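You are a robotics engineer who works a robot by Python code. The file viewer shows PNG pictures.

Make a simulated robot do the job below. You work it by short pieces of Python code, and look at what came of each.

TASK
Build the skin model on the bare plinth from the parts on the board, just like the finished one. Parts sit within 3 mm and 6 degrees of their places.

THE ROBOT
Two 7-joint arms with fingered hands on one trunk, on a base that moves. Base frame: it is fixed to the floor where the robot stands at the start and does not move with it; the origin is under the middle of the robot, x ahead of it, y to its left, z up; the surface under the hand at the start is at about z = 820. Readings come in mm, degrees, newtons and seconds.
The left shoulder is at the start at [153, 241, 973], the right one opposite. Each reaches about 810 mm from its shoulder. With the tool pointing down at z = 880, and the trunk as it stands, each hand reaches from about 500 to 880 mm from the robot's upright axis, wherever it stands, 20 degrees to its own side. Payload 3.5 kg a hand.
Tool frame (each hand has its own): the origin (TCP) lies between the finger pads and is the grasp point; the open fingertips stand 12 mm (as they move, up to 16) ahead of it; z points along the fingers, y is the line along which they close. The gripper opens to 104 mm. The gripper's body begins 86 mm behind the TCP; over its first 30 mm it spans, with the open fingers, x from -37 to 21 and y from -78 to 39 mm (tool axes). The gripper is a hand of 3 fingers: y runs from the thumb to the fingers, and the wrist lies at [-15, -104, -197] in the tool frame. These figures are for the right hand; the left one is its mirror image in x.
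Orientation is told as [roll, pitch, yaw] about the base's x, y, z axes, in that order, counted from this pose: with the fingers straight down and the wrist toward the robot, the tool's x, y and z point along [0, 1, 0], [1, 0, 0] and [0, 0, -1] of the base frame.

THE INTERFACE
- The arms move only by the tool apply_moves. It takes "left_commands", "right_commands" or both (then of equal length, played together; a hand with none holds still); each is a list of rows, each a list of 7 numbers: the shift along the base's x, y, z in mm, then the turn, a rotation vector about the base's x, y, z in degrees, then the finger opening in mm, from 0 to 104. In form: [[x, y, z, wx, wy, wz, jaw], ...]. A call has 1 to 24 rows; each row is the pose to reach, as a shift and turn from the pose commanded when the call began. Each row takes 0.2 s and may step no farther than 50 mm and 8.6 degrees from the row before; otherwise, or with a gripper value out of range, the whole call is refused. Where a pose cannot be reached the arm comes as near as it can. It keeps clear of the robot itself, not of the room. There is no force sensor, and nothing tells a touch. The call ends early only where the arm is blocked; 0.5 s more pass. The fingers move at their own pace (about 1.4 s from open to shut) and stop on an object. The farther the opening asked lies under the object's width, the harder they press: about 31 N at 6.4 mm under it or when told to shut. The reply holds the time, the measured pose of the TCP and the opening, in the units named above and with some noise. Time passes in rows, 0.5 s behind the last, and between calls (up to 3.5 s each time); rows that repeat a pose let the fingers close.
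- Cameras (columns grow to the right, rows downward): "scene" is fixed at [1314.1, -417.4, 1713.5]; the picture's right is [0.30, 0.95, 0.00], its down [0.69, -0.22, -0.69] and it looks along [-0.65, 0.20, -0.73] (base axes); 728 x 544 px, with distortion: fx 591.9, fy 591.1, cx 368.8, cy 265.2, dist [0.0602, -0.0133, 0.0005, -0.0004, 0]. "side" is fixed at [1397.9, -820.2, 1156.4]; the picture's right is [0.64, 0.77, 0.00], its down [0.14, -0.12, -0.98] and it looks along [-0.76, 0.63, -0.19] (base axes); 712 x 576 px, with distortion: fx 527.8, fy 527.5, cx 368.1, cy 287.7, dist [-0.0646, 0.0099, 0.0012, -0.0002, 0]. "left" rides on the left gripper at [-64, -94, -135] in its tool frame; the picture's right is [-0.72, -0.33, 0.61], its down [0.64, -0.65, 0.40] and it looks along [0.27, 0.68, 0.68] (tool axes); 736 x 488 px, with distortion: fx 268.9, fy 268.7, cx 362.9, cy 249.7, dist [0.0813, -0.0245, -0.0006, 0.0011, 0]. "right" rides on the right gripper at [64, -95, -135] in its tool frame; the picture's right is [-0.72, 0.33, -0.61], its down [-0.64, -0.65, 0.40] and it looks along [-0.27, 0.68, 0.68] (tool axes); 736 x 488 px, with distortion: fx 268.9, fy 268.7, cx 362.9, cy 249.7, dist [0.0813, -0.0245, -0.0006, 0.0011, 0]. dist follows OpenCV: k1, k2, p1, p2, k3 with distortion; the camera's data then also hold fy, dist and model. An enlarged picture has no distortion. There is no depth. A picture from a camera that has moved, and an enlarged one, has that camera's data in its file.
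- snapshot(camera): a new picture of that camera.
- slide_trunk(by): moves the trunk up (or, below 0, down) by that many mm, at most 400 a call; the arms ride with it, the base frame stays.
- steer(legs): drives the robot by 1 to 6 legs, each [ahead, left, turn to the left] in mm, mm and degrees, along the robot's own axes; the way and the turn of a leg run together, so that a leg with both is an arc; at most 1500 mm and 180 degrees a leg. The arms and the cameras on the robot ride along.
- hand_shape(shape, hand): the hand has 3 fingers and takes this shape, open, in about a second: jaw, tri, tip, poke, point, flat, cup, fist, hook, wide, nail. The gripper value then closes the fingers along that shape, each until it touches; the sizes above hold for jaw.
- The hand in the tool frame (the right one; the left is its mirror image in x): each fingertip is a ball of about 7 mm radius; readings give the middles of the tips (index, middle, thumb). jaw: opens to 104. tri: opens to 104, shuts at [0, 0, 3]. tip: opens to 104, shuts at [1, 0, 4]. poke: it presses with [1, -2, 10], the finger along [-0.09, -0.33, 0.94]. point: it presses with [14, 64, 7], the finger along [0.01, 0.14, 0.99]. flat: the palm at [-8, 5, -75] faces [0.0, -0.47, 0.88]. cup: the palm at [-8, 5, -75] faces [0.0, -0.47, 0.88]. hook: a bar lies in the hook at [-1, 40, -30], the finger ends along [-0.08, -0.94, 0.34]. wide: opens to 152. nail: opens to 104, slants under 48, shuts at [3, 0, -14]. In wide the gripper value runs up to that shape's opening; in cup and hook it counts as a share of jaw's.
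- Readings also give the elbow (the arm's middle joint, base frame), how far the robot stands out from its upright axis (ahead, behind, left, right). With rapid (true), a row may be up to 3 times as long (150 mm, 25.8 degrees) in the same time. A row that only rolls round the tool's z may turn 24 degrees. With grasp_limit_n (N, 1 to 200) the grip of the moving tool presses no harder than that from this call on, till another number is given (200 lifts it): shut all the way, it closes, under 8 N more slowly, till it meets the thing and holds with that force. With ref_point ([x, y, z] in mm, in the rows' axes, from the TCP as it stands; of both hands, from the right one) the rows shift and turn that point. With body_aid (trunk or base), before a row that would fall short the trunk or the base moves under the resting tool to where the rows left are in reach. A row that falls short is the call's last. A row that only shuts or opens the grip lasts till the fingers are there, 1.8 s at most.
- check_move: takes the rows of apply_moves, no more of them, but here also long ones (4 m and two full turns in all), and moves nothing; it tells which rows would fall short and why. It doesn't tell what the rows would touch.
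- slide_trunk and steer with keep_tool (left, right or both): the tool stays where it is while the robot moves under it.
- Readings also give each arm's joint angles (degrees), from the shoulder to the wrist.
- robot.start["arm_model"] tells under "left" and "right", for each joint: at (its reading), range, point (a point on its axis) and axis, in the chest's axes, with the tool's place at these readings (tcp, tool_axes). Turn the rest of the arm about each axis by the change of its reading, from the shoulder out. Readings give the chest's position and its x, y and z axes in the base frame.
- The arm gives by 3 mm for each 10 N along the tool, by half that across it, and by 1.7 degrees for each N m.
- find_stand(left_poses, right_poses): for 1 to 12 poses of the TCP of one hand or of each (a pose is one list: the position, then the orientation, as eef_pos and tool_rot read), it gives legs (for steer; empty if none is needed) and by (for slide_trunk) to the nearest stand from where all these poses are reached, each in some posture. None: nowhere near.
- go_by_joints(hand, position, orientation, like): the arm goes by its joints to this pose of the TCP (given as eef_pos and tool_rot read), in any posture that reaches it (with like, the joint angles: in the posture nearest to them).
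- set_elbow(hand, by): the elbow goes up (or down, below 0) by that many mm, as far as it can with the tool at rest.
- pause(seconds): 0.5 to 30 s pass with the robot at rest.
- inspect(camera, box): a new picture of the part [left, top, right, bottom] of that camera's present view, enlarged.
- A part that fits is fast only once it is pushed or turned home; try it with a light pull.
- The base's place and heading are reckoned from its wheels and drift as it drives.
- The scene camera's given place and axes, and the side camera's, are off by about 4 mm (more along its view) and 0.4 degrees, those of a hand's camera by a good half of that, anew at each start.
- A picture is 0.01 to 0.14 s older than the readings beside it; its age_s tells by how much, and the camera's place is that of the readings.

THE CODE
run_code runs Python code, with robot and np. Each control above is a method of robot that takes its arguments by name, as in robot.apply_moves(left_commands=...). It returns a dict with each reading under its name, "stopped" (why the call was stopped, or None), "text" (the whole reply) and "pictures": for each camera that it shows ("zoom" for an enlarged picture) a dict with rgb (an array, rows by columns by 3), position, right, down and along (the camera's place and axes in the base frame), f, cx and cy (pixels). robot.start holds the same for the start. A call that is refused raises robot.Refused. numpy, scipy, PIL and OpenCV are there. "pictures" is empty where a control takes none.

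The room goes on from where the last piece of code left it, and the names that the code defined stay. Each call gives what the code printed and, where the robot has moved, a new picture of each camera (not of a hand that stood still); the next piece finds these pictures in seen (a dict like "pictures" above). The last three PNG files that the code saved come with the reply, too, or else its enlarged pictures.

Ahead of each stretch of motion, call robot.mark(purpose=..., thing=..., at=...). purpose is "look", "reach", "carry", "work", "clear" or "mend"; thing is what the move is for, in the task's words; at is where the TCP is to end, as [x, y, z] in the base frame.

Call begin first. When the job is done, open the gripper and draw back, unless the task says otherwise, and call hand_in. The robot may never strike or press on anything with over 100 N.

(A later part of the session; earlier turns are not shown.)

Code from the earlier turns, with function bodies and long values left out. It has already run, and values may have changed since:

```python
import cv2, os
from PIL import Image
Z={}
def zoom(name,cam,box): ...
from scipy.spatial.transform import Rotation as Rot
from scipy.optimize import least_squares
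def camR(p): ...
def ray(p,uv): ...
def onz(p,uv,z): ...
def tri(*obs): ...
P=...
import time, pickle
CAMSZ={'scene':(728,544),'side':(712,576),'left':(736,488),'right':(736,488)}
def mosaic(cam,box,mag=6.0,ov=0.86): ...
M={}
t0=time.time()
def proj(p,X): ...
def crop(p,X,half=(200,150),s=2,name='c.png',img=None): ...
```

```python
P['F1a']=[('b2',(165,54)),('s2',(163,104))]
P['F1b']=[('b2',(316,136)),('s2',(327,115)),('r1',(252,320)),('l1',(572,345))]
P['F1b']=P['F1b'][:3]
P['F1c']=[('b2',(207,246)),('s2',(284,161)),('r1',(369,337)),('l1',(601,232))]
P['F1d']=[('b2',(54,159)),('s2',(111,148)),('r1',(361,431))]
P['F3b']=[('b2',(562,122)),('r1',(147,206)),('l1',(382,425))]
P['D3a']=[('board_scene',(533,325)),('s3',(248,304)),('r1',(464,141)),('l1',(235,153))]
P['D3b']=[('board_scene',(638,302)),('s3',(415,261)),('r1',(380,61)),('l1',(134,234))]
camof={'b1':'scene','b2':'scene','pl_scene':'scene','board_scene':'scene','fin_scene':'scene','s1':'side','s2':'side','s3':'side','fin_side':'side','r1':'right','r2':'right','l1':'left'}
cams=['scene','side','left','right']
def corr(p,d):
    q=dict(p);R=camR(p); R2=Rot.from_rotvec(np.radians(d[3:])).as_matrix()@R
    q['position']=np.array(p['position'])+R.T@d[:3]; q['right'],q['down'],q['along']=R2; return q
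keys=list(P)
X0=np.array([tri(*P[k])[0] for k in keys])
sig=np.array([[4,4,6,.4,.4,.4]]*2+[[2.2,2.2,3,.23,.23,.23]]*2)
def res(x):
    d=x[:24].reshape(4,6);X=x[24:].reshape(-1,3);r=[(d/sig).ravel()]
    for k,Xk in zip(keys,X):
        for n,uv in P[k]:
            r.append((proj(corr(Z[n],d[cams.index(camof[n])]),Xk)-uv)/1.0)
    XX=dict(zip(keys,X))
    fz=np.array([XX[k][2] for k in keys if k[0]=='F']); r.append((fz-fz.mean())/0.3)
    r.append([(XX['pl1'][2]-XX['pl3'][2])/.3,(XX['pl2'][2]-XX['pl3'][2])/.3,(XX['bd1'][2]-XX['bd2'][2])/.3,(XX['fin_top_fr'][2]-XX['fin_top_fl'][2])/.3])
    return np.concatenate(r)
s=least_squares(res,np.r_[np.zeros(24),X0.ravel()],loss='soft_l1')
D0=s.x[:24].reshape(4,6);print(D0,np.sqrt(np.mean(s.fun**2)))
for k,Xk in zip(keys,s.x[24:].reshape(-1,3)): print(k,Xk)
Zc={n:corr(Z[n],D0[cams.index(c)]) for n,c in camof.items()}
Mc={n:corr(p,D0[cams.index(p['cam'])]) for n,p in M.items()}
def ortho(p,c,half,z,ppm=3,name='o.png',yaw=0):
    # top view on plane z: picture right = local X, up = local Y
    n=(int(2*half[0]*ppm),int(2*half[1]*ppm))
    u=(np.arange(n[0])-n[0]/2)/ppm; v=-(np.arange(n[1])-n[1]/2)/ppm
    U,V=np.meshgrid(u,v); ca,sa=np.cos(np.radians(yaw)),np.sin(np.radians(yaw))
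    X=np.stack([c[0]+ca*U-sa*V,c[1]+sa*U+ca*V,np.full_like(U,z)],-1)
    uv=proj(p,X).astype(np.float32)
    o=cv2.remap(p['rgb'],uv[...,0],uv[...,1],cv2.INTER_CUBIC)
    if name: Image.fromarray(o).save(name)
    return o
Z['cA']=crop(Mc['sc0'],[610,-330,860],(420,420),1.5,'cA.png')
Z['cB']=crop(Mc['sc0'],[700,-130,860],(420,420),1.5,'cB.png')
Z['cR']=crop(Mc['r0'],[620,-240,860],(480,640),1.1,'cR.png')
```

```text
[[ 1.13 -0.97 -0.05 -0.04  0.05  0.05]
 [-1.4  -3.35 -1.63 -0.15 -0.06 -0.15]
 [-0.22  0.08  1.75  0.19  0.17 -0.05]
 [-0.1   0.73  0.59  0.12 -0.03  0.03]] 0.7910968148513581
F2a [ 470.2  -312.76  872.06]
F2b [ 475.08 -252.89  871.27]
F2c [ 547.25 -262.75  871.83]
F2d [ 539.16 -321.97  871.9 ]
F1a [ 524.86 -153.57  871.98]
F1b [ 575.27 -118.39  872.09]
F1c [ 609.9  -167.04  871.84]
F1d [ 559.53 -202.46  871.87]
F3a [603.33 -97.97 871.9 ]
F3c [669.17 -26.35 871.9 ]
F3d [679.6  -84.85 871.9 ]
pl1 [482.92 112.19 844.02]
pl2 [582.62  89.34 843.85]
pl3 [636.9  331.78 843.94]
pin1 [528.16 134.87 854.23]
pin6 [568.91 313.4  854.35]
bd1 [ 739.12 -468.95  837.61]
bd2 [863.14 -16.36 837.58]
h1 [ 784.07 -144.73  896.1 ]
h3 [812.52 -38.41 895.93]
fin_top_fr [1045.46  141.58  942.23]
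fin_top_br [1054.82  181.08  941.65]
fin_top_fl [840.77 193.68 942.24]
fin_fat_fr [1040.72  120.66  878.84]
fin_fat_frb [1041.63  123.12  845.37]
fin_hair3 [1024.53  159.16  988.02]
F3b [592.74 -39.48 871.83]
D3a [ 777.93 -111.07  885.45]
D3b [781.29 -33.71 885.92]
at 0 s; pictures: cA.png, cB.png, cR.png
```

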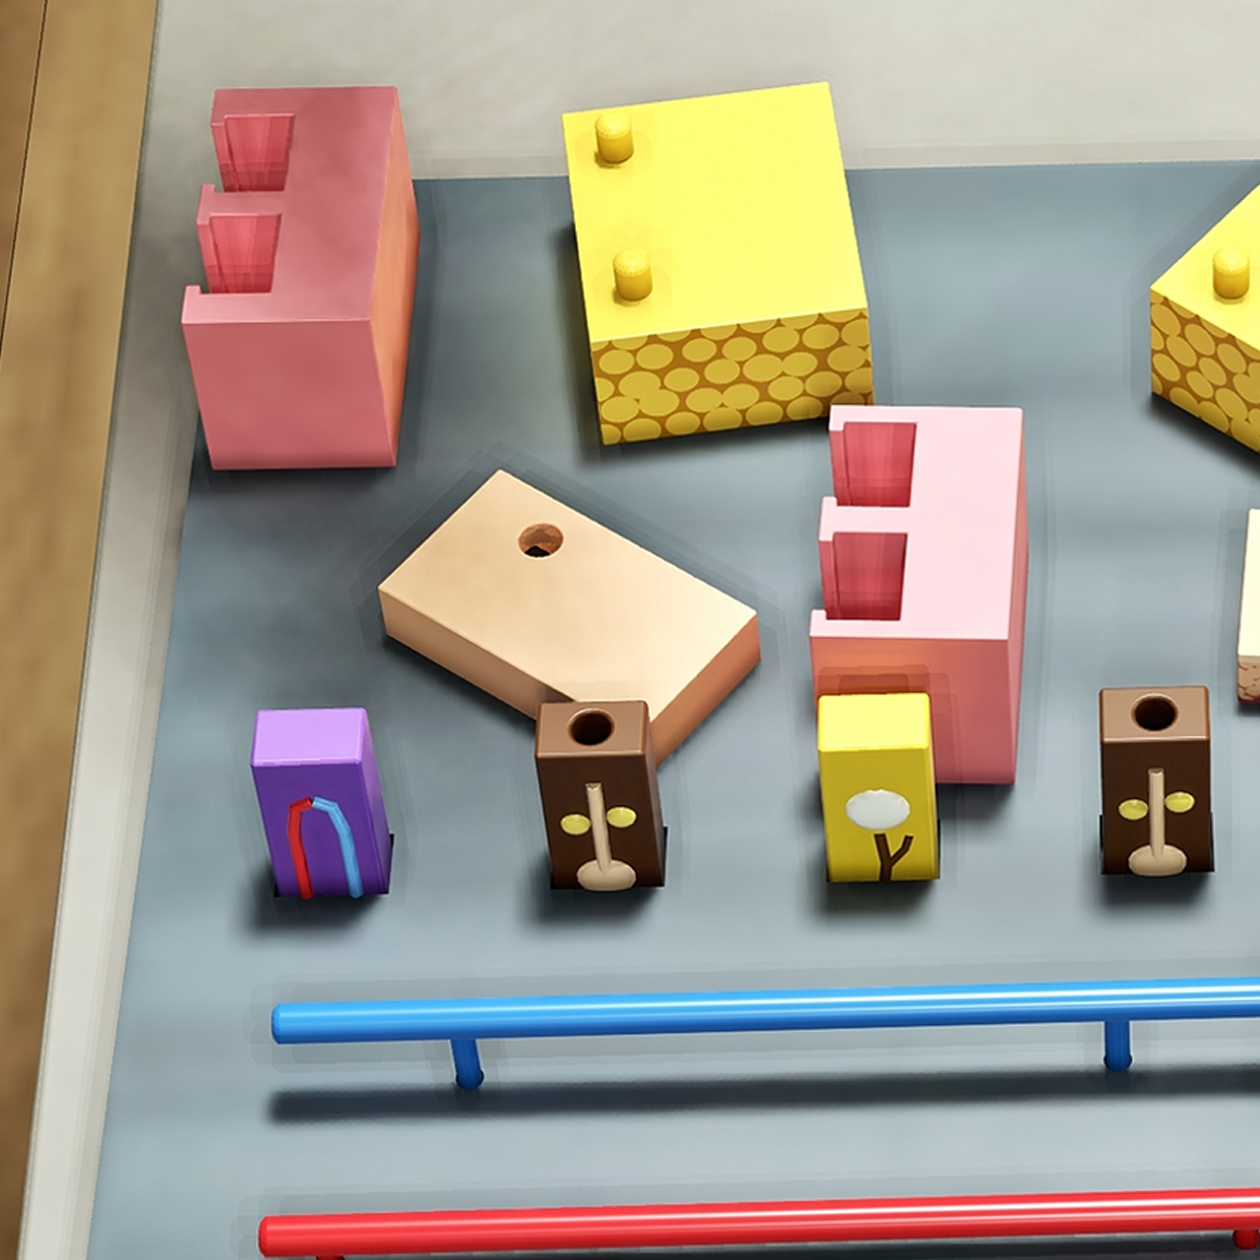

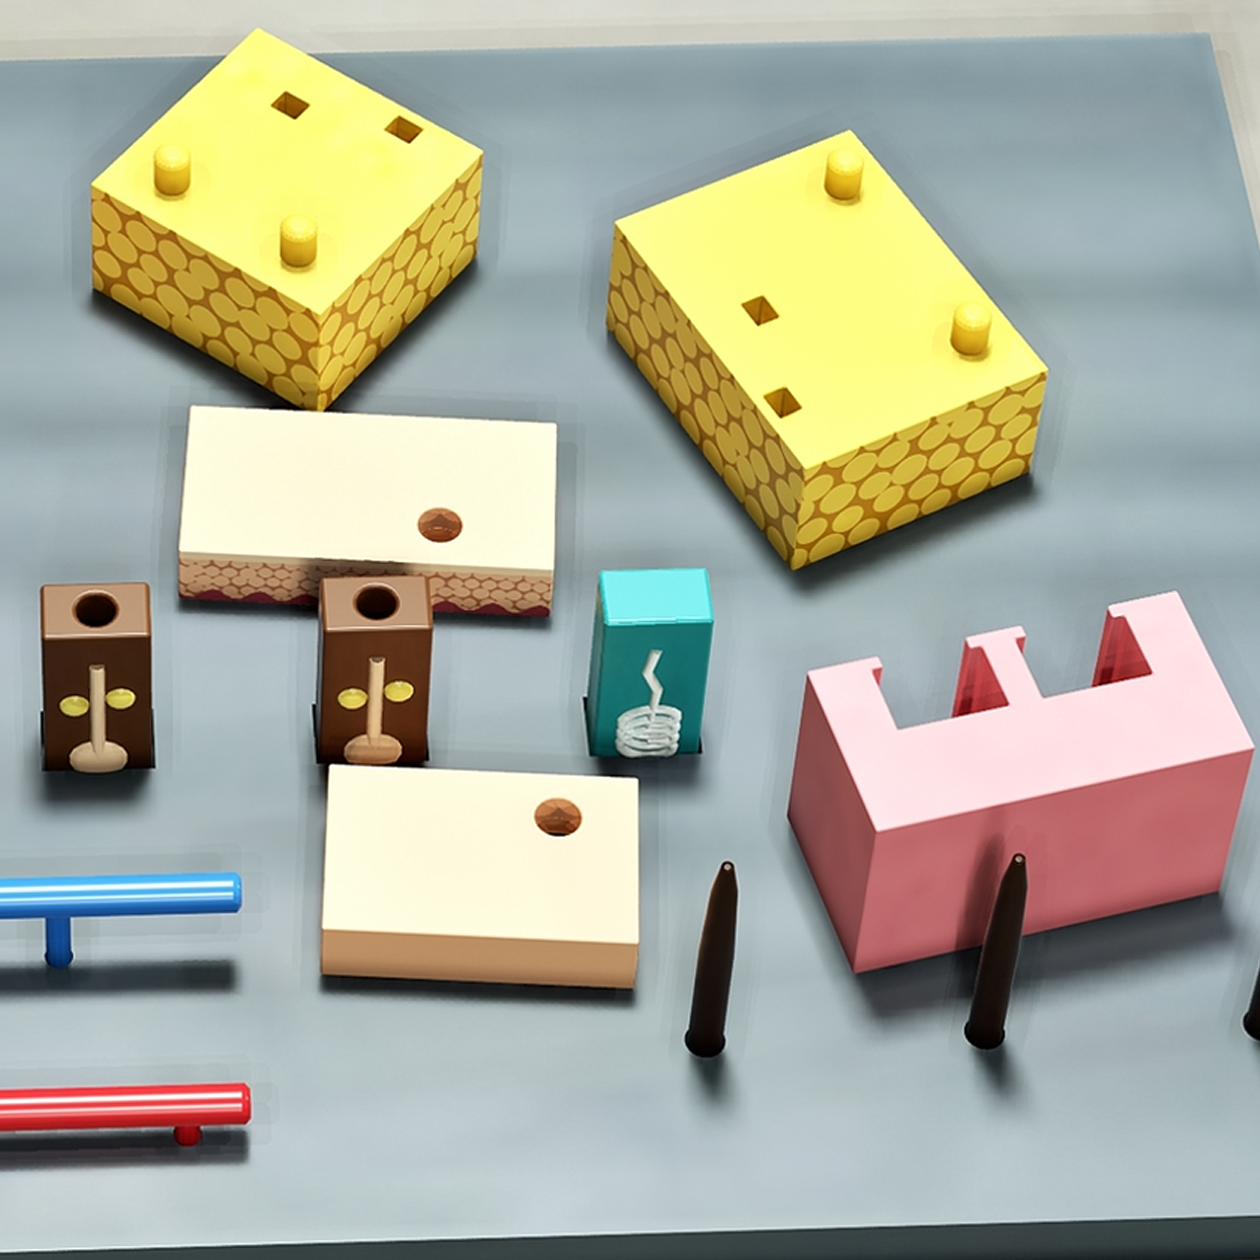

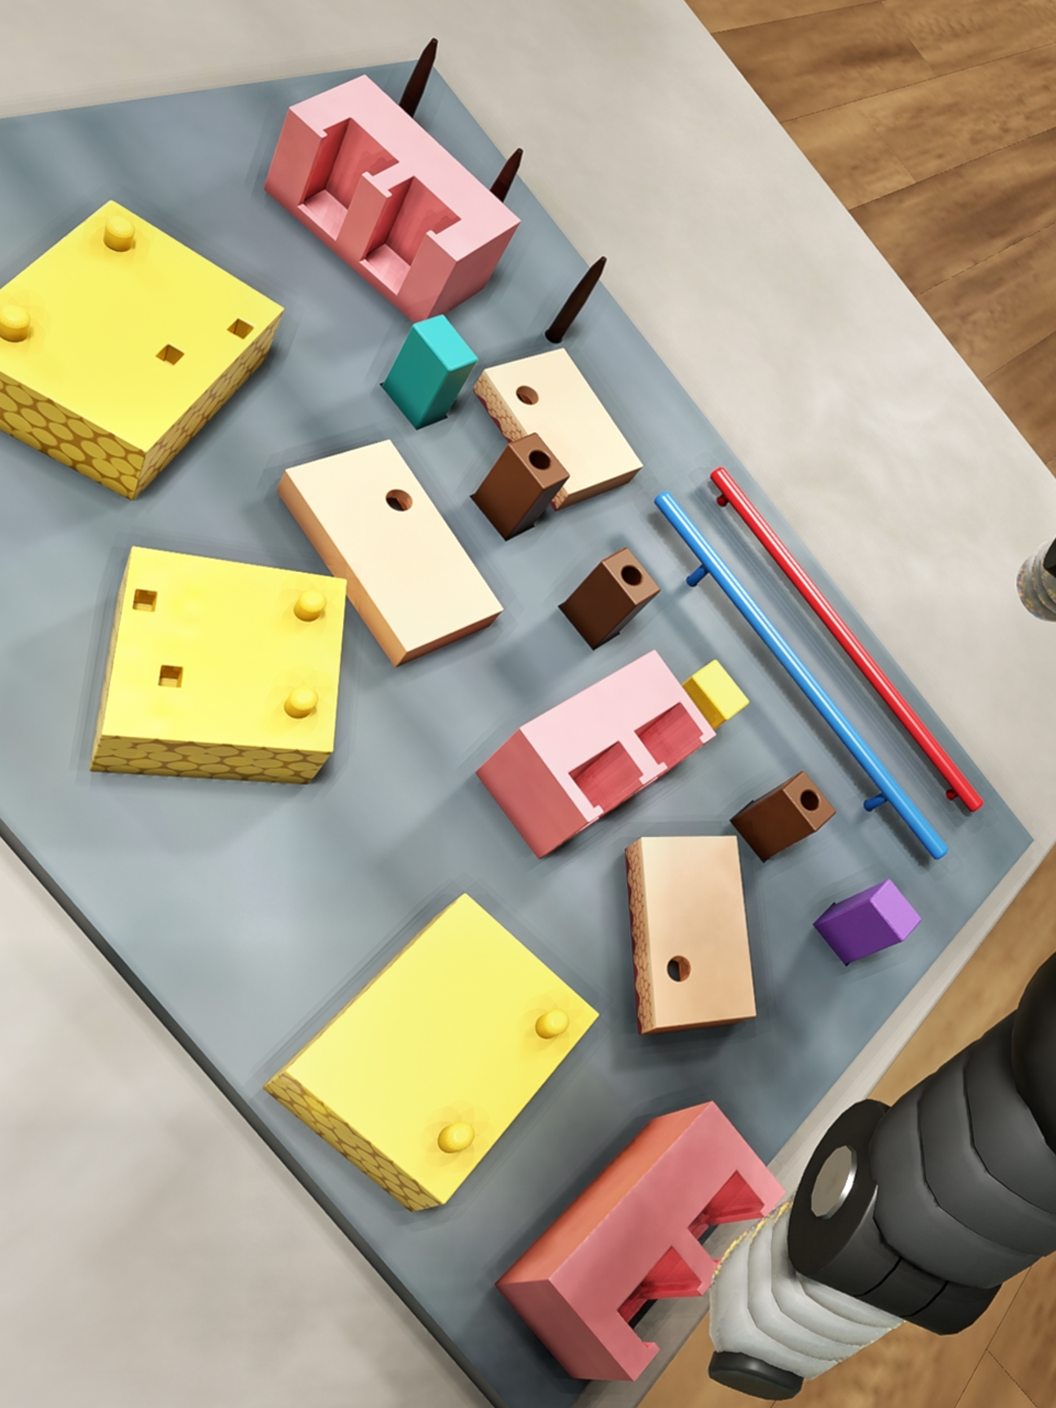

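```python
zb=837.8
def rect(n,z,fl,fr,br,bl):
    Q=np.array([onz(Z[n],q,z) for q in (fl,fr,br,bl)])
    c=Q.mean(0); ex=(Q[1]-Q[0]+Q[2]-Q[3])/2; ey=(Q[3]-Q[0]+Q[2]-Q[1])/2
    yaw=np.degrees(np.arctan2(ex[1]-ey[0],ex[0]+ey[1]))
    return c,yaw,np.linalg.norm(ex),np.linalg.norm(ey)
def loc(c,yaw,X):
    return Rot.from_euler('z',yaw,degrees=True).inv().apply(X-c)
I0={}
def rr(name,n,z,*q,pts=()):
    c,yaw,L,W=rect(n,z,*q); I0[name]=(c,yaw)
    print(name,c,round(yaw,1),round(L,1),round(W,1))
    for lab,uv,dz in pts: print('    ',lab,loc(c,yaw,onz(Z[n],uv,z+dz))[:2])
rr('F2','cA',zb+34,(867,309),(828,82),(563,114),(591,342),pts=[('st',(615,122),10),('st',(632,259),10),('stb',(615,151),0),('stb',(632,288),0)])
rr('F1','cB',zb+34,(484,152),(258,28),(92,186),(319,313),pts=[('stb',(172,183),0),('stb',(299,254),0),('st',(172,154),10),('h',(290,104),0),('h',(404,128),0),('hc',(271,105),0),('hc',(287,92),0),('hc',(309,103),0)])
rr('F3','cB',zb+34,(616,222),(805,468),(1047,370),(850,130),pts=[('stb',(843,186),0),('stb',(970,341),0),('h',(760,310),0),('h',(783,402),0)])
rr('D2','cA',zb+48,(216,89),(182,323),(371,321),(397,87),pts=[('p',(295,114),0),('p',(284,191),0),('p',(281,214),0),('p',(271,292),0),('p',(223,115),0),('lip',(211,123),0),('lip',(203,185),0),('lip',(197,222),0),('lip',(187,286),0)])
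rr('D1','cA',zb+48,(831,405),(810,636),(1007,639),(1022,408),pts=[('p',(916,423),0),('p',(910,507),0),('p',(908,533),0),('p',(901,619),0),('p',(843,422),0),('lip',(829,430),0),('lip',(822,498),0),('lip',(819,540),0),('lip',(812,611),0)])
rr('D3','cB',zb+48,(1176,591),(806,672),(876,831),(1253,749),pts=[('p',(899,730),0),('p',(1014,704),0),('p',(1044,697),0),('p',(1152,673),0),('lip',(879,656),0),('lip',(966,637),0),('lip',(1022,625),0),('lip',(1108,606),0)])
rr('E2','cA',zb+15,(756,613),(500,470),(379,590),(637,735),pts=[('h',(541,540),0),('hl',(519,540),0),('hr',(563,540),0)])
rr('E3','cB',zb+15,(179,551),(555,570),(557,423),(190,406),pts=[('h',(440,525),0)])
rr('E1','cB',zb+15,(638,778),(329,765),(323,929),(639,942),pts=[('h',(558,817),0)])
for nm,n,q in [('Ip','cA',[(251,766),(363,764),(367,708),(257,710)]),('Ia','cA',[(535,757),(648,755),(649,700),(538,702)]),('Iy','cA',[(818,751),(932,749),(929,692),(819,694)]),('Ib','cB',[(41,638),(151,636),(150,582),(42,583)]),('Ic','cB',[(322,629),(433,628),(430,575),(321,577)]),('It','cB',[(602,624),(714,623),(708,568),(599,570)])]:
    rr(nm,n,zb+42,*q)
print('Ip top',tri((Z['cA'],(251,766)),(corr(Z['ins'],D0[1]),(352,264))))
print('It top',tri((Z['cB'],(714,623)),(corr(Z['ins'],D0[1]),(1551,94))))
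print('E1 top',tri((Z['cB'],(639,942)),(corr(Z['ins'],D0[1]),(1606,280))))
print('D1 top',tri((Z['cA'],(1007,639)),(corr(Z['ins'],D0[1]),(949,130))))
Z['insc']=corr(Z['ins'],D0[1])
for nm,a,b in [('blueL',('cA',(274,1024)),(441,424)),('blueR',('cB',(241,892)),(1295,295)),('redL',('cA',(261,1237)),(496,540)),('redR',('cB',(250,1103)),(1379,394)),('bl legL',('cA',(469,1076)),(605,490)),('bl legR',('cB',(59,954)),(1149,402)),('red legR',('cB',(188,1133)),(1328,447))]:
    print(nm,tri(a,('insc',b)))
for uv in [(705,1042),(985,1034)]: print('hair',onz(Z['cB'],uv,zb))
Zc['pl']=Zc['pl_scene'];Z['plc']=Zc['pl_scene']
rr('PL','plc',844,(87,352),(697,317),(611,148),(32,178),pts=[('pin',q,10) for q in [(134,220),(216,216),(286,212),(386,207),(454,203),(572,197)]])
Z['fcc']=corr(Z['fc'],D0[0]);Z['fsc']=corr(Z['fs'],D0[1])
for nm,a,b in [('blueR',(739,1107),(1102,687)),('redR',(672,1133),(1064,746)),('blueL',(382,288),(268,457)),('redL',(327,317),(234,507)),('E fl',(462,139),(286,252)),('E fr',(872,1023),(1181,458)),('D fr',(841,1063),(1171,540)),('D frb',(745,1183),(1145,790)),('F fr',(639,1190),(1070,810)),('F frb',(585,1269),(1059,983)),('F fl',(283,321),(197,544)),('tip',(971,775),(1123,183)),('hole3',(874,905),(1100,423))]:
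    print(nm,tri(('fcc',a),('fsc',b)))
```

```text
F2 [ 508.22 -287.79  871.8 ] 172.5 70.2 59.5
     st [20.55 18.68]
     st [-21.49  18.8 ]
     stb [21.55 19.45]
     stb [-20.57  19.54]
F1 [ 567.22 -160.4   871.8 ] -144.8 61.3 59.9
     stb [17.27 18.92]
     stb [-16.94  18.79]
     st [16.78 19.54]
     h [ 11.2  -15.66]
     h [-12.92 -25.03]
     hc [ 14.32 -12.87]
     hc [ 13.91 -18.19]
     hc [  8.07 -18.45]
F3 [636.23 -62.17 871.8 ] 9.8 77.6 59.3
     stb [-25.42  19.47]
     stb [24.74 19.63]
     h [ -2.85 -15.24]
     h [ 21.29 -24.33]
D2 [ 492.71 -376.28  885.8 ] -15.8 70.2 39.9
     p [-27.03  -1.94]
     p [-3.52 -2.04]
     p [ 3.38 -2.  ]
     p [26.36 -1.85]
     p [-27.11 -17.72]
     lip [-24.7  -20.09]
     lip [ -5.77 -19.78]
     lip [  5.33 -19.86]
     lip [ 24.17 -19.91]
D1 [ 619.82 -270.1   885.8 ] -18.3 62.0 39.7
     p [-26.37  -1.94]
     p [-3.39 -1.78]
     p [ 3.59 -1.76]
     p [26.24 -1.77]
     p [-26.36 -17.14]
     lip [-24.09 -19.89]
     lip [ -5.48 -19.99]
     lip [  5.79 -19.78]
     lip [ 24.5  -19.82]
D3 [759.84 -71.53 885.8 ] -92.4 77.5 39.9
     p [26.12 -1.73]
     p [ 2.26 -1.97]
     p [-4.02 -2.09]
     p [-26.64  -2.22]
     lip [ 23.68 -19.83]
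     lip [  5.47 -19.92]
     lip [ -6.29 -19.92]
     lip [-24.49 -20.06]
E2 [ 591.92 -340.26  852.8 ] -141.5 69.4 39.7
     h [15.11 -9.8 ]
     hl [18.96 -7.18]
     hr [ 11.26 -12.43]
E3 [ 642.76 -166.57  852.8 ] 69.3 78.1 39.9
     h [14.98 -9.5 ]
E1 [ 738.42 -175.37  852.8 ] -110.1 61.8 39.7
     h [-14.99  -9.4 ]
Ip [ 633.82 -399.    879.8 ] 74.7 22.0 14.1
Ia [ 648.36 -344.81  879.8 ] 74.8 22.3 13.9
Iy [ 663.25 -290.76  879.8 ] 74.9 22.3 14.4
Ib [ 677.79 -236.78  879.8 ] 73.6 21.7 13.8
Ic [ 692.55 -182.71  879.8 ] 73.5 22.0 13.3
It [ 707.63 -128.89  879.8 ] 73.5 22.1 13.9
Ip top (array([ 638.  , -411.26,  880.1 ]), array([0.16, 0.16]))
It top (array([ 718.52, -121.35,  882.14]), array([0.62, 0.62]))
E1 top (array([ 768.21, -153.65,  853.93]), array([0.17, 0.17]))
D1 top (array([ 655.24, -260.97,  885.5 ]), array([0., 0.]))
blueL (array([ 684.95, -417.67,  858.56]), array([0.45, 0.45]))
blueR (array([ 737.35, -224.8 ,  858.08]), array([0.46, 0.46]))
redL (array([ 725.23, -428.85,  848.29]), array([0.29, 0.29]))
redR (array([ 777.69, -235.94,  848.1 ]), array([0.24, 0.24]))
bl legL (array([ 693.27, -383.17,  837.72]), array([0.33, 0.33]))
bl legR (array([ 726.77, -259.35,  837.46]), array([0.22, 0.22]))
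red legR (array([ 773.85, -247.32,  837.4 ]), array([0.06, 0.06]))
hair [ 784.08 -144.61  837.8 ]
hair [798.57 -91.54 837.8 ]
PL [560.17 221.92 844.  ] 77.2 248.7 101.8
     pin [-91.9   12.15]
     pin [-57.83  11.93]
     pin [-28.58  12.09]
     pin [13.21 11.9 ]
     pin [41.82 12.12]
     pin [91.45 11.95]
blueR (array([1037.41,  138.86,  897.4 ]), array([0.1, 0.1]))
redR (array([1035.06,  129.88,  887.33]), array([0.13, 0.13]))
blueL (array([844.67, 186.85, 897.54]), array([0.71, 0.71]))
redL (array([842.25, 178.06, 887.2 ]), array([0.61, 0.61]))
E fl (array([841.04, 193.72, 942.32]), array([0.08, 0.08]))
E fr (array([1045.36,  142.73,  941.84]), array([0.08, 0.08]))
D fr (array([1045.1 ,  143.1 ,  926.25]), array([0.19, 0.19]))
D frb (array([1045.17,  142.63,  878.66]), array([0.08, 0.08]))
F fr (array([1040.08,  122.64,  877.71]), array([0.01, 0.01]))
F frb (array([1040.73,  123.37,  844.5 ]), array([0.19, 0.19]))
F fl (array([835.61, 174.52, 878.2 ]), array([0.17, 0.17]))
tip (array([1024.82,  158.32,  988.16]), array([0.09, 0.09]))
hole3 (array([1024.9 ,  158.6 ,  942.28]), array([0.06, 0.06]))
at 0 s; pictures: none, as the robot has not moved
```

```python
sc=corr(robot.start['pictures']['scene'],D0[0])
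def und(p,uv):
    K=np.array([[p['f'],0,p['cx']],[0,p['fy'],p['cy']],[0,0,1]])
    n=cv2.undistortPoints(np.array([[uv]],float),K,p['dist'])[0,0]
    return (n[0]*p['f']+p['cx'],n[1]*p['f']+p['cy'])
for uv in [(251,206),(480,198),(727,190),(215,533)]: print(onz(sc,und(sc,uv),824))
for uv in [(248,255),(484,252)]: print('board',onz(sc,und(sc,uv),838))
def Rtool(yaw,roll=0,pitch=0):
    return Rot.from_euler('xyz',[roll,pitch,yaw],degrees=True).as_matrix()@np.array([[0,1,0],[1,0,0],[0,0,-1.]])
def fs(hand,poses):
    r=robot.find_stand(**{hand+'_poses':[list(map(float,p)) for p in poses]})
    return r['text']
A=[[634,-399,875,0,0,-15],[751,-332,850,0,0,-15],[813,-38,875,0,0,-15],[570,288,930,0,0,-13],[545,150,865,0,0,-13],[508,-288,860,0,0,82],[567,-160,860,0,0,125]]
print(fs('right',A))
B=A+[[738,-175,850,0,0,160],[592,-340,850,0,0,128]]
print(fs('right',B))
C=B+[[570,288,915,0,0,167],[545,150,915,0,0,167],[493,-376,875,0,0,74]]
print(fs('right',C))
Lp=[[636,-62,860,0,0,-80],[493,-376,875,0,0,-106],[620,-270,875,0,0,-108],[760,-71,875,0,0,178],[570,288,915,0,0,-13],[545,150,915,0,0,-13]]
print(fs('left',Lp))
```

```text
[ 254.85 -368.64  824.  ]
[383.28 141.16 824.  ]
[527.48 689.87 824.  ]
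[ 950.77 -534.22  824.  ]
board [ 422.58 -400.87  838.  ]
board [558.74  68.12 838.  ]
legs: [[75.0, 75.0, 0.0], [0.0, 0.0, 15.0]]
by: 0.0
legs: [[150.0, 0.0, 0.0], [0.0, 0.0, 30.0]]
by: 100.0
legs: [[150.0, 75.0, 0.0], [0.0, 0.0, 30.0]]
by: 100.0
legs: [[75.0, 0.0, 0.0], [0.0, 0.0, -60.0]]
by: 0.0
at 0 s; pictures: scene, side
```

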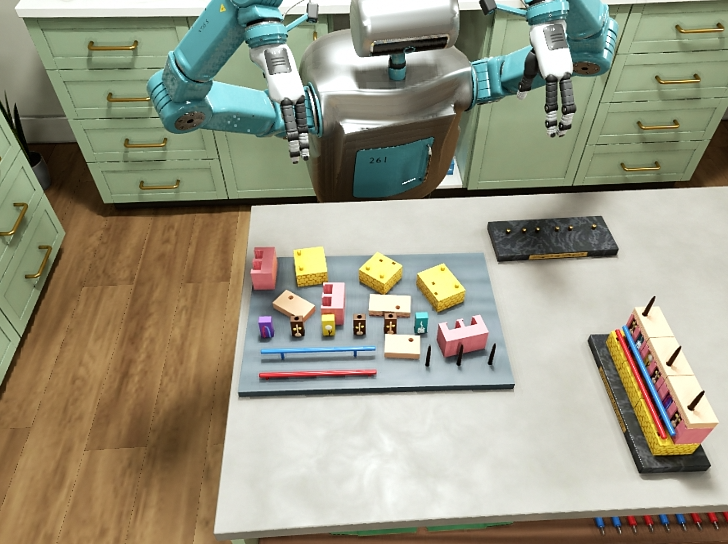

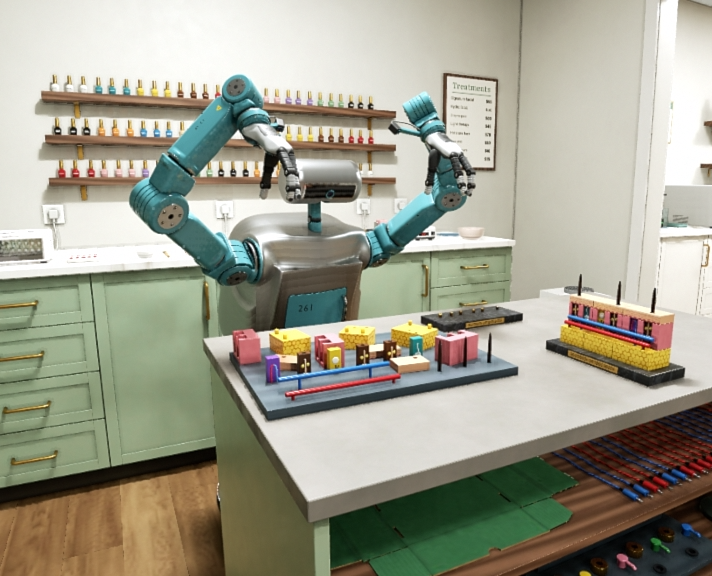

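```python
AM=robot.start['arm_model']
def rv(a,t):
    K=np.array([[0,-a[2],a[1]],[a[2],0,-a[0]],[-a[1],a[0],0]]); return np.eye(3)+np.sin(t)*K+(1-np.cos(t))*K@K
class Arm:
    def __init__(s,h):
        m=AM[h]; s.q0=np.array(m['at']); s.lim=np.array(m['range']); s.p=np.array(m['point']); s.a=np.array(m['axis']); s.a/=np.linalg.norm(s.a,axis=1)[:,None]
        s.t=np.array(m['tcp']); u,_,vt=np.linalg.svd(np.array(m['tool_axes']).T); s.R=u@vt; s.h=h
    def fk(s,q):
        R=np.eye(3);t=np.zeros(3);ps=[];As=[]
        for i in range(7):
            ps.append(R@s.p[i]+t);As.append(R@s.a[i])
            Ri=rv(s.a[i],np.radians(q[i]-s.q0[i])); t=t+R@(s.p[i]-Ri@s.p[i]); R=R@Ri
        return R@s.t+t,R@s.R,np.array(ps),np.array(As)
    def ik(s,p,R,q,it=60,mg=2):
        q=np.array(q,float);lo=s.lim[:,0]+mg;hi=s.lim[:,1]-mg;q=q.clip(lo,hi)
        for k in range(it):
            t,Rc,ps,As=s.fk(q)
            e=np.r_[p-t,200*Rot.from_matrix(R@Rc.T).as_rotvec()]
            if np.linalg.norm(e)<0.3: return q,0
            J=np.r_[np.cross(As,t-ps).T,200*As.T]
            free=np.ones(7,bool)
            for _ in range(3):
                Jf=J*free; dq=np.degrees(Jf.T@np.linalg.solve(Jf@Jf.T+25*np.eye(6),e))
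                b=((q<=lo)&(dq<0))|((q>=hi)&(dq>0))
                if not (b&free).any():break
                free&=~b
            dq*=min(1,20/max(abs(dq).max(),1e-9)); q=(q+dq).clip(lo,hi)
        return q,np.linalg.norm(e)
ARM={h:Arm(h) for h in('left','right')}
CH0=(np.array(robot.start['chest position']),np.array(robot.start['chest axes']).T)
for h in ARM:
    t,R,ps,As=ARM[h].fk(ARM[h].q0); print(h,CH0[1]@t+CH0[0],(CH0[1]@ps.T).T+CH0[0])
zoom('base_side','side',[150,380,330,540])
print(robot.check_move(right_commands=[[20,0,-280,0,0,0,80]])['text'])
print(robot.check_move(right_commands=[[20,0,-280,0,0,82,80],[80,510,-280,0,0,-13,80]])['text'])
```

```text
left [ 554.55  120.8  1153.71] [[ 152.86  173.    973.66]
 [ 152.86  240.    973.66]
 [ 221.28  272.2  1023.37]
 [ 380.95  323.2  1155.01]
 [ 417.45  273.8  1225.6 ]
 [ 450.14  135.8  1350.94]
 [ 483.29  135.8  1307.05]]
right [ 488.13 -289.7  1148.23] [[ 152.86 -174.    973.66]
 [ 152.86 -241.    973.66]
 [ 193.6  -311.3  1013.45]
 [ 296.82 -458.3  1128.19]
 [ 333.68 -423.8  1206.93]
 [ 383.64 -304.8  1345.5 ]
 [ 416.75 -304.8  1301.51]]
base_side (577, 712, 3) {'position': array([1397.9, -820.2, 1156.4]), 'right': array([0.64, 0.77, 0.  ]), 'down': array([ 0.14, -0.12, -0.98]), 'along': array([-0.76,  0.63, -0.19]), 'f': 1836.4, 'cx': 811.1, 'cy': -321.9, 'age_s': 0.048}
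every row is in reach
right fingertips at the last pose, as now bent (base frame): [[566.0, -283.0, 865.0], [567.0, -300.0, 864.0], [449.0, -289.0, 866.0]]
right hand would fall short: row 2 (row 2: joint 2 at its end (1 is at the shoulder); short by 37.0 mm and 7.0 degrees; no clear posture reaches the last pose from here; it does with the base 71.0 mm ahead and 71.0 to the left; it does with the tool turned by [15.0, -3.0, 0.0] degrees about the base axes; with body_aid the robot looks for a place from which the rows are in reach)
right fingertips at the last pose, as now bent (base frame): [[626.0, 214.0, 865.0], [623.0, 197.0, 864.0], [510.0, 234.0, 866.0]]
at 0 s; pictures: scene, side, base_side.png
```

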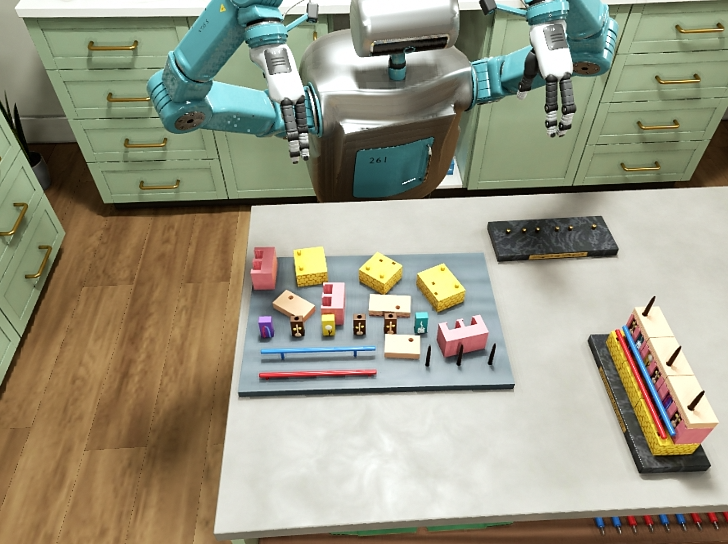

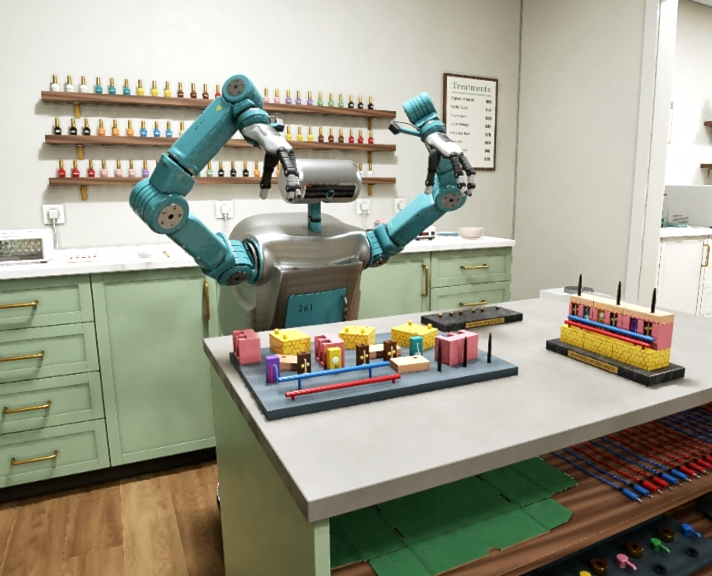

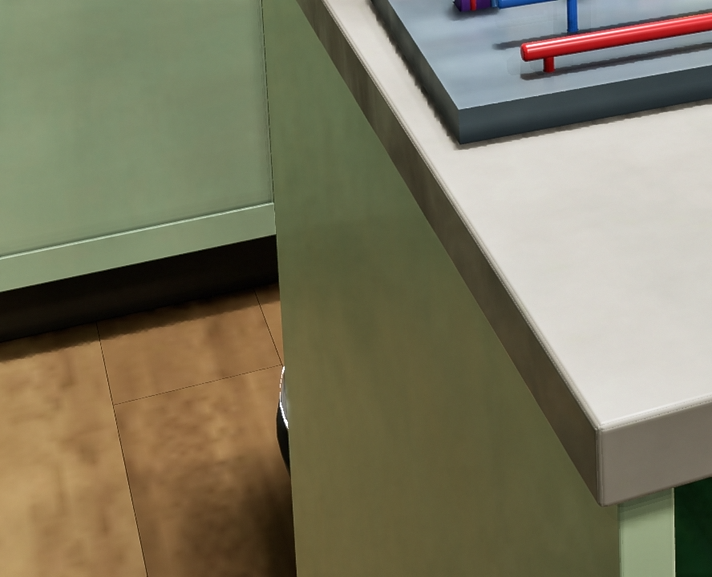

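```python
print([onz(corr(Z['base_side'],D0[1]),(278,420),z) for z in (80,150,220)])
def Rz(a): return Rot.from_euler('z',a,degrees=True).as_matrix()
def chest(stand,ch=None):
    ch=CH0 if ch is None else ch
    return Rz(stand[2])@ch[0]+np.array([stand[0],stand[1],0]),Rz(stand[2])@ch[1]
SEEDS=[[90,30,-60,80,60,-80,30],[60,40,-40,60,0,-60,0],[100,60,-80,70,90,-90,90],[80,20,-20,50,-30,-60,-90],[100,50,-60,40,60,-90,150],[100,50,-60,40,60,-90,-150],[110,30,-90,50,-90,90,0],[110,30,-90,50,-90,90,120],[110,30,-90,50,-90,90,-120]]
def feas(h,p,R,stand,ch=None,mg=3,seeds=SEEDS):
    c,C=chest(stand,ch); A=ARM[h]
    pl=C.T@(np.array(p,float)-c); Rl=C.T@R
    w=pl+Rl@np.array([-15 if h=='right' else 15,-104,-197])
    if np.linalg.norm(w-A.p[1])>586: return None
    for s in seeds:
        q,e=A.ik(pl,Rl,s,it=40,mg=mg)
        if e==0: return q
    return None
KP={'F2':(508,-288,862),'F1':(567,-160,862),'F3':(636,-62,862),'D2':(493,-376,876),'D1':(620,-270,876),'D3':(760,-72,876),'E2':(592,-340,848),'E1':(738,-175,848),'Ip':(634,-399,875),'red':(751,-332,850),'h3':(813,-38,875),'plL':(545,148,865),'plR':(578,287,865),'plRtop':(572,300,960)}
yaws=np.arange(-180,181,15)
def scan(h,stand,ch=None):
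    print(h,stand); print('       '+''.join('%-6d'%y for y in yaws[::3]).replace('  ','  '))
    for k,p in KP.items():
        print('%-7s'%k+''.join('# ' if feas(h,p,Rtool(y),stand,ch) is not None else '. ' for y in yaws))
t0=time.time()
scan('right',(70,180,0)); print(time.time()-t0)
scan('right',(50,80,15))
scan('left',(-20,-250,-15))
```

```text
[array([-249.51, -156.72,   80.  ]), array([-142.74, -199.83,  150.  ]), array([ -35.98, -242.94,  220.  ])]
right (70, 180, 0)
       -180  -135  -90   -45   0     45    90    135   180   
F2     . # # # # # # # # # # # # # # # # # # # # . . . . 
F1     # # # # # # # # # # # # # # # # # # # # # # # # # 
F3     # # # # # # # # # # # # # # # # # # # # # # # # # 
D2     . # # # # # # # # # # # # # # # # # # . . . . . . 
D1     . # # # # # # # # # # # # # # # # # # # # . . . . 
D3     . . . . . # # # # # # # # # # # # # # . . . . . . 
E2     . # # # # # # # # # # # # # # # # # # # . . . . . 
E1     . . . . # # # # # # # # # # # # # # # . . . . . . 
Ip     . . # # # # # # # # # # # # # # # . . . . . . . . 
red    . . . . . # # # # # # # # # # . . . . . . . . . . 
h3     . . . . . . . # # # # # # # # # # . . . . . . . . 
plL    # # # # # # # # # # # # # # # # # # # # # # # # # 
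plR    . . . . . . . . . . # # # # # # # # # # # # # . . 
plRtop . . . . . . . . . . # # # # # # # # # # # # . . . 
15.752122402191162
right (50, 80, 15)
       -180  -135  -90   -45   0     45    90    135   180   
F2     # # # # # # # . . . . . # # # # # # # # # # # # # 
F1     # # # # # # # # # . . . . . # # # # # # # # # # # 
F3     # # # # # # # # # # # # # # # # # # # # # # # # # 
D2     . . # # # # # # # # # # # # # # # # # # # # # # . 
D1     . . # # # # # # # # # # # # # # # # # # # # . . . 
D3     . . . . # # # # # # # # # # # # # # # # # . . . . 
E2     . . # # # # # # # # # # # # # # # # # # # . . . . 
E1     . . # # # # # # # # # # # # # # # # # # # . . . . 
Ip     . . # # # # # # # # # # # # # # # # # . . . . . . 
red    . . . # # # # # # # # # # # # # # # . . . . . . . 
h3     . . . . . . # # # # # # # # # # # # # . . . . . . 
plL    # # # # # # # # # # # # # # # # # # # # # # # # # 
plR    . . . . . . . . . # # # # # # # # # # # # # # # . 
plRtop . . . . . . . . . . # # # # # # # # # # # # . . . 
left (-20, -250, -15)
       -180  -135  -90   -45   0     45    90    135   180   
F2     # # # # # # # # # # # # # # # # # # # # # # # # # 
F1     # # # # # # # # # # # # # # # # # # # # # # # # # 
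F3     . . # # # # # # # # # # # # # # # # # # # # # . . 
D2     # # # # # # # # # # # # # # # # # # # # . . # # # 
D1     . . # # # # # # # # # # # # # # # # # # . . . . . 
D3     . . . . . . . # # # # # # # # # # # # . . . . . . 
E2     . # # # # # # # # # # # # # # # # # # . . . . . . 
E1     . . . . . . # # # # # # # # # # # # # . . . . . . 
Ip     . . . . # # # # # # # # # # # # # . . . . . . . . 
red    . . . . . . . # # # # # # # # . . . . . . . . . . 
h3     . . . . . . . . . # # # # # # # # . . . . . . . . 
plL    . . . . # # # # # # # # # # # # # # # # # # # . . 
plR    . . . . . . . . # # # # # # # # # # # # # # # . . 
plRtop . . . . . . . . . # # # # # # # # # # # # # # . .
at 0 s; pictures: none, as the robot has not moved
```

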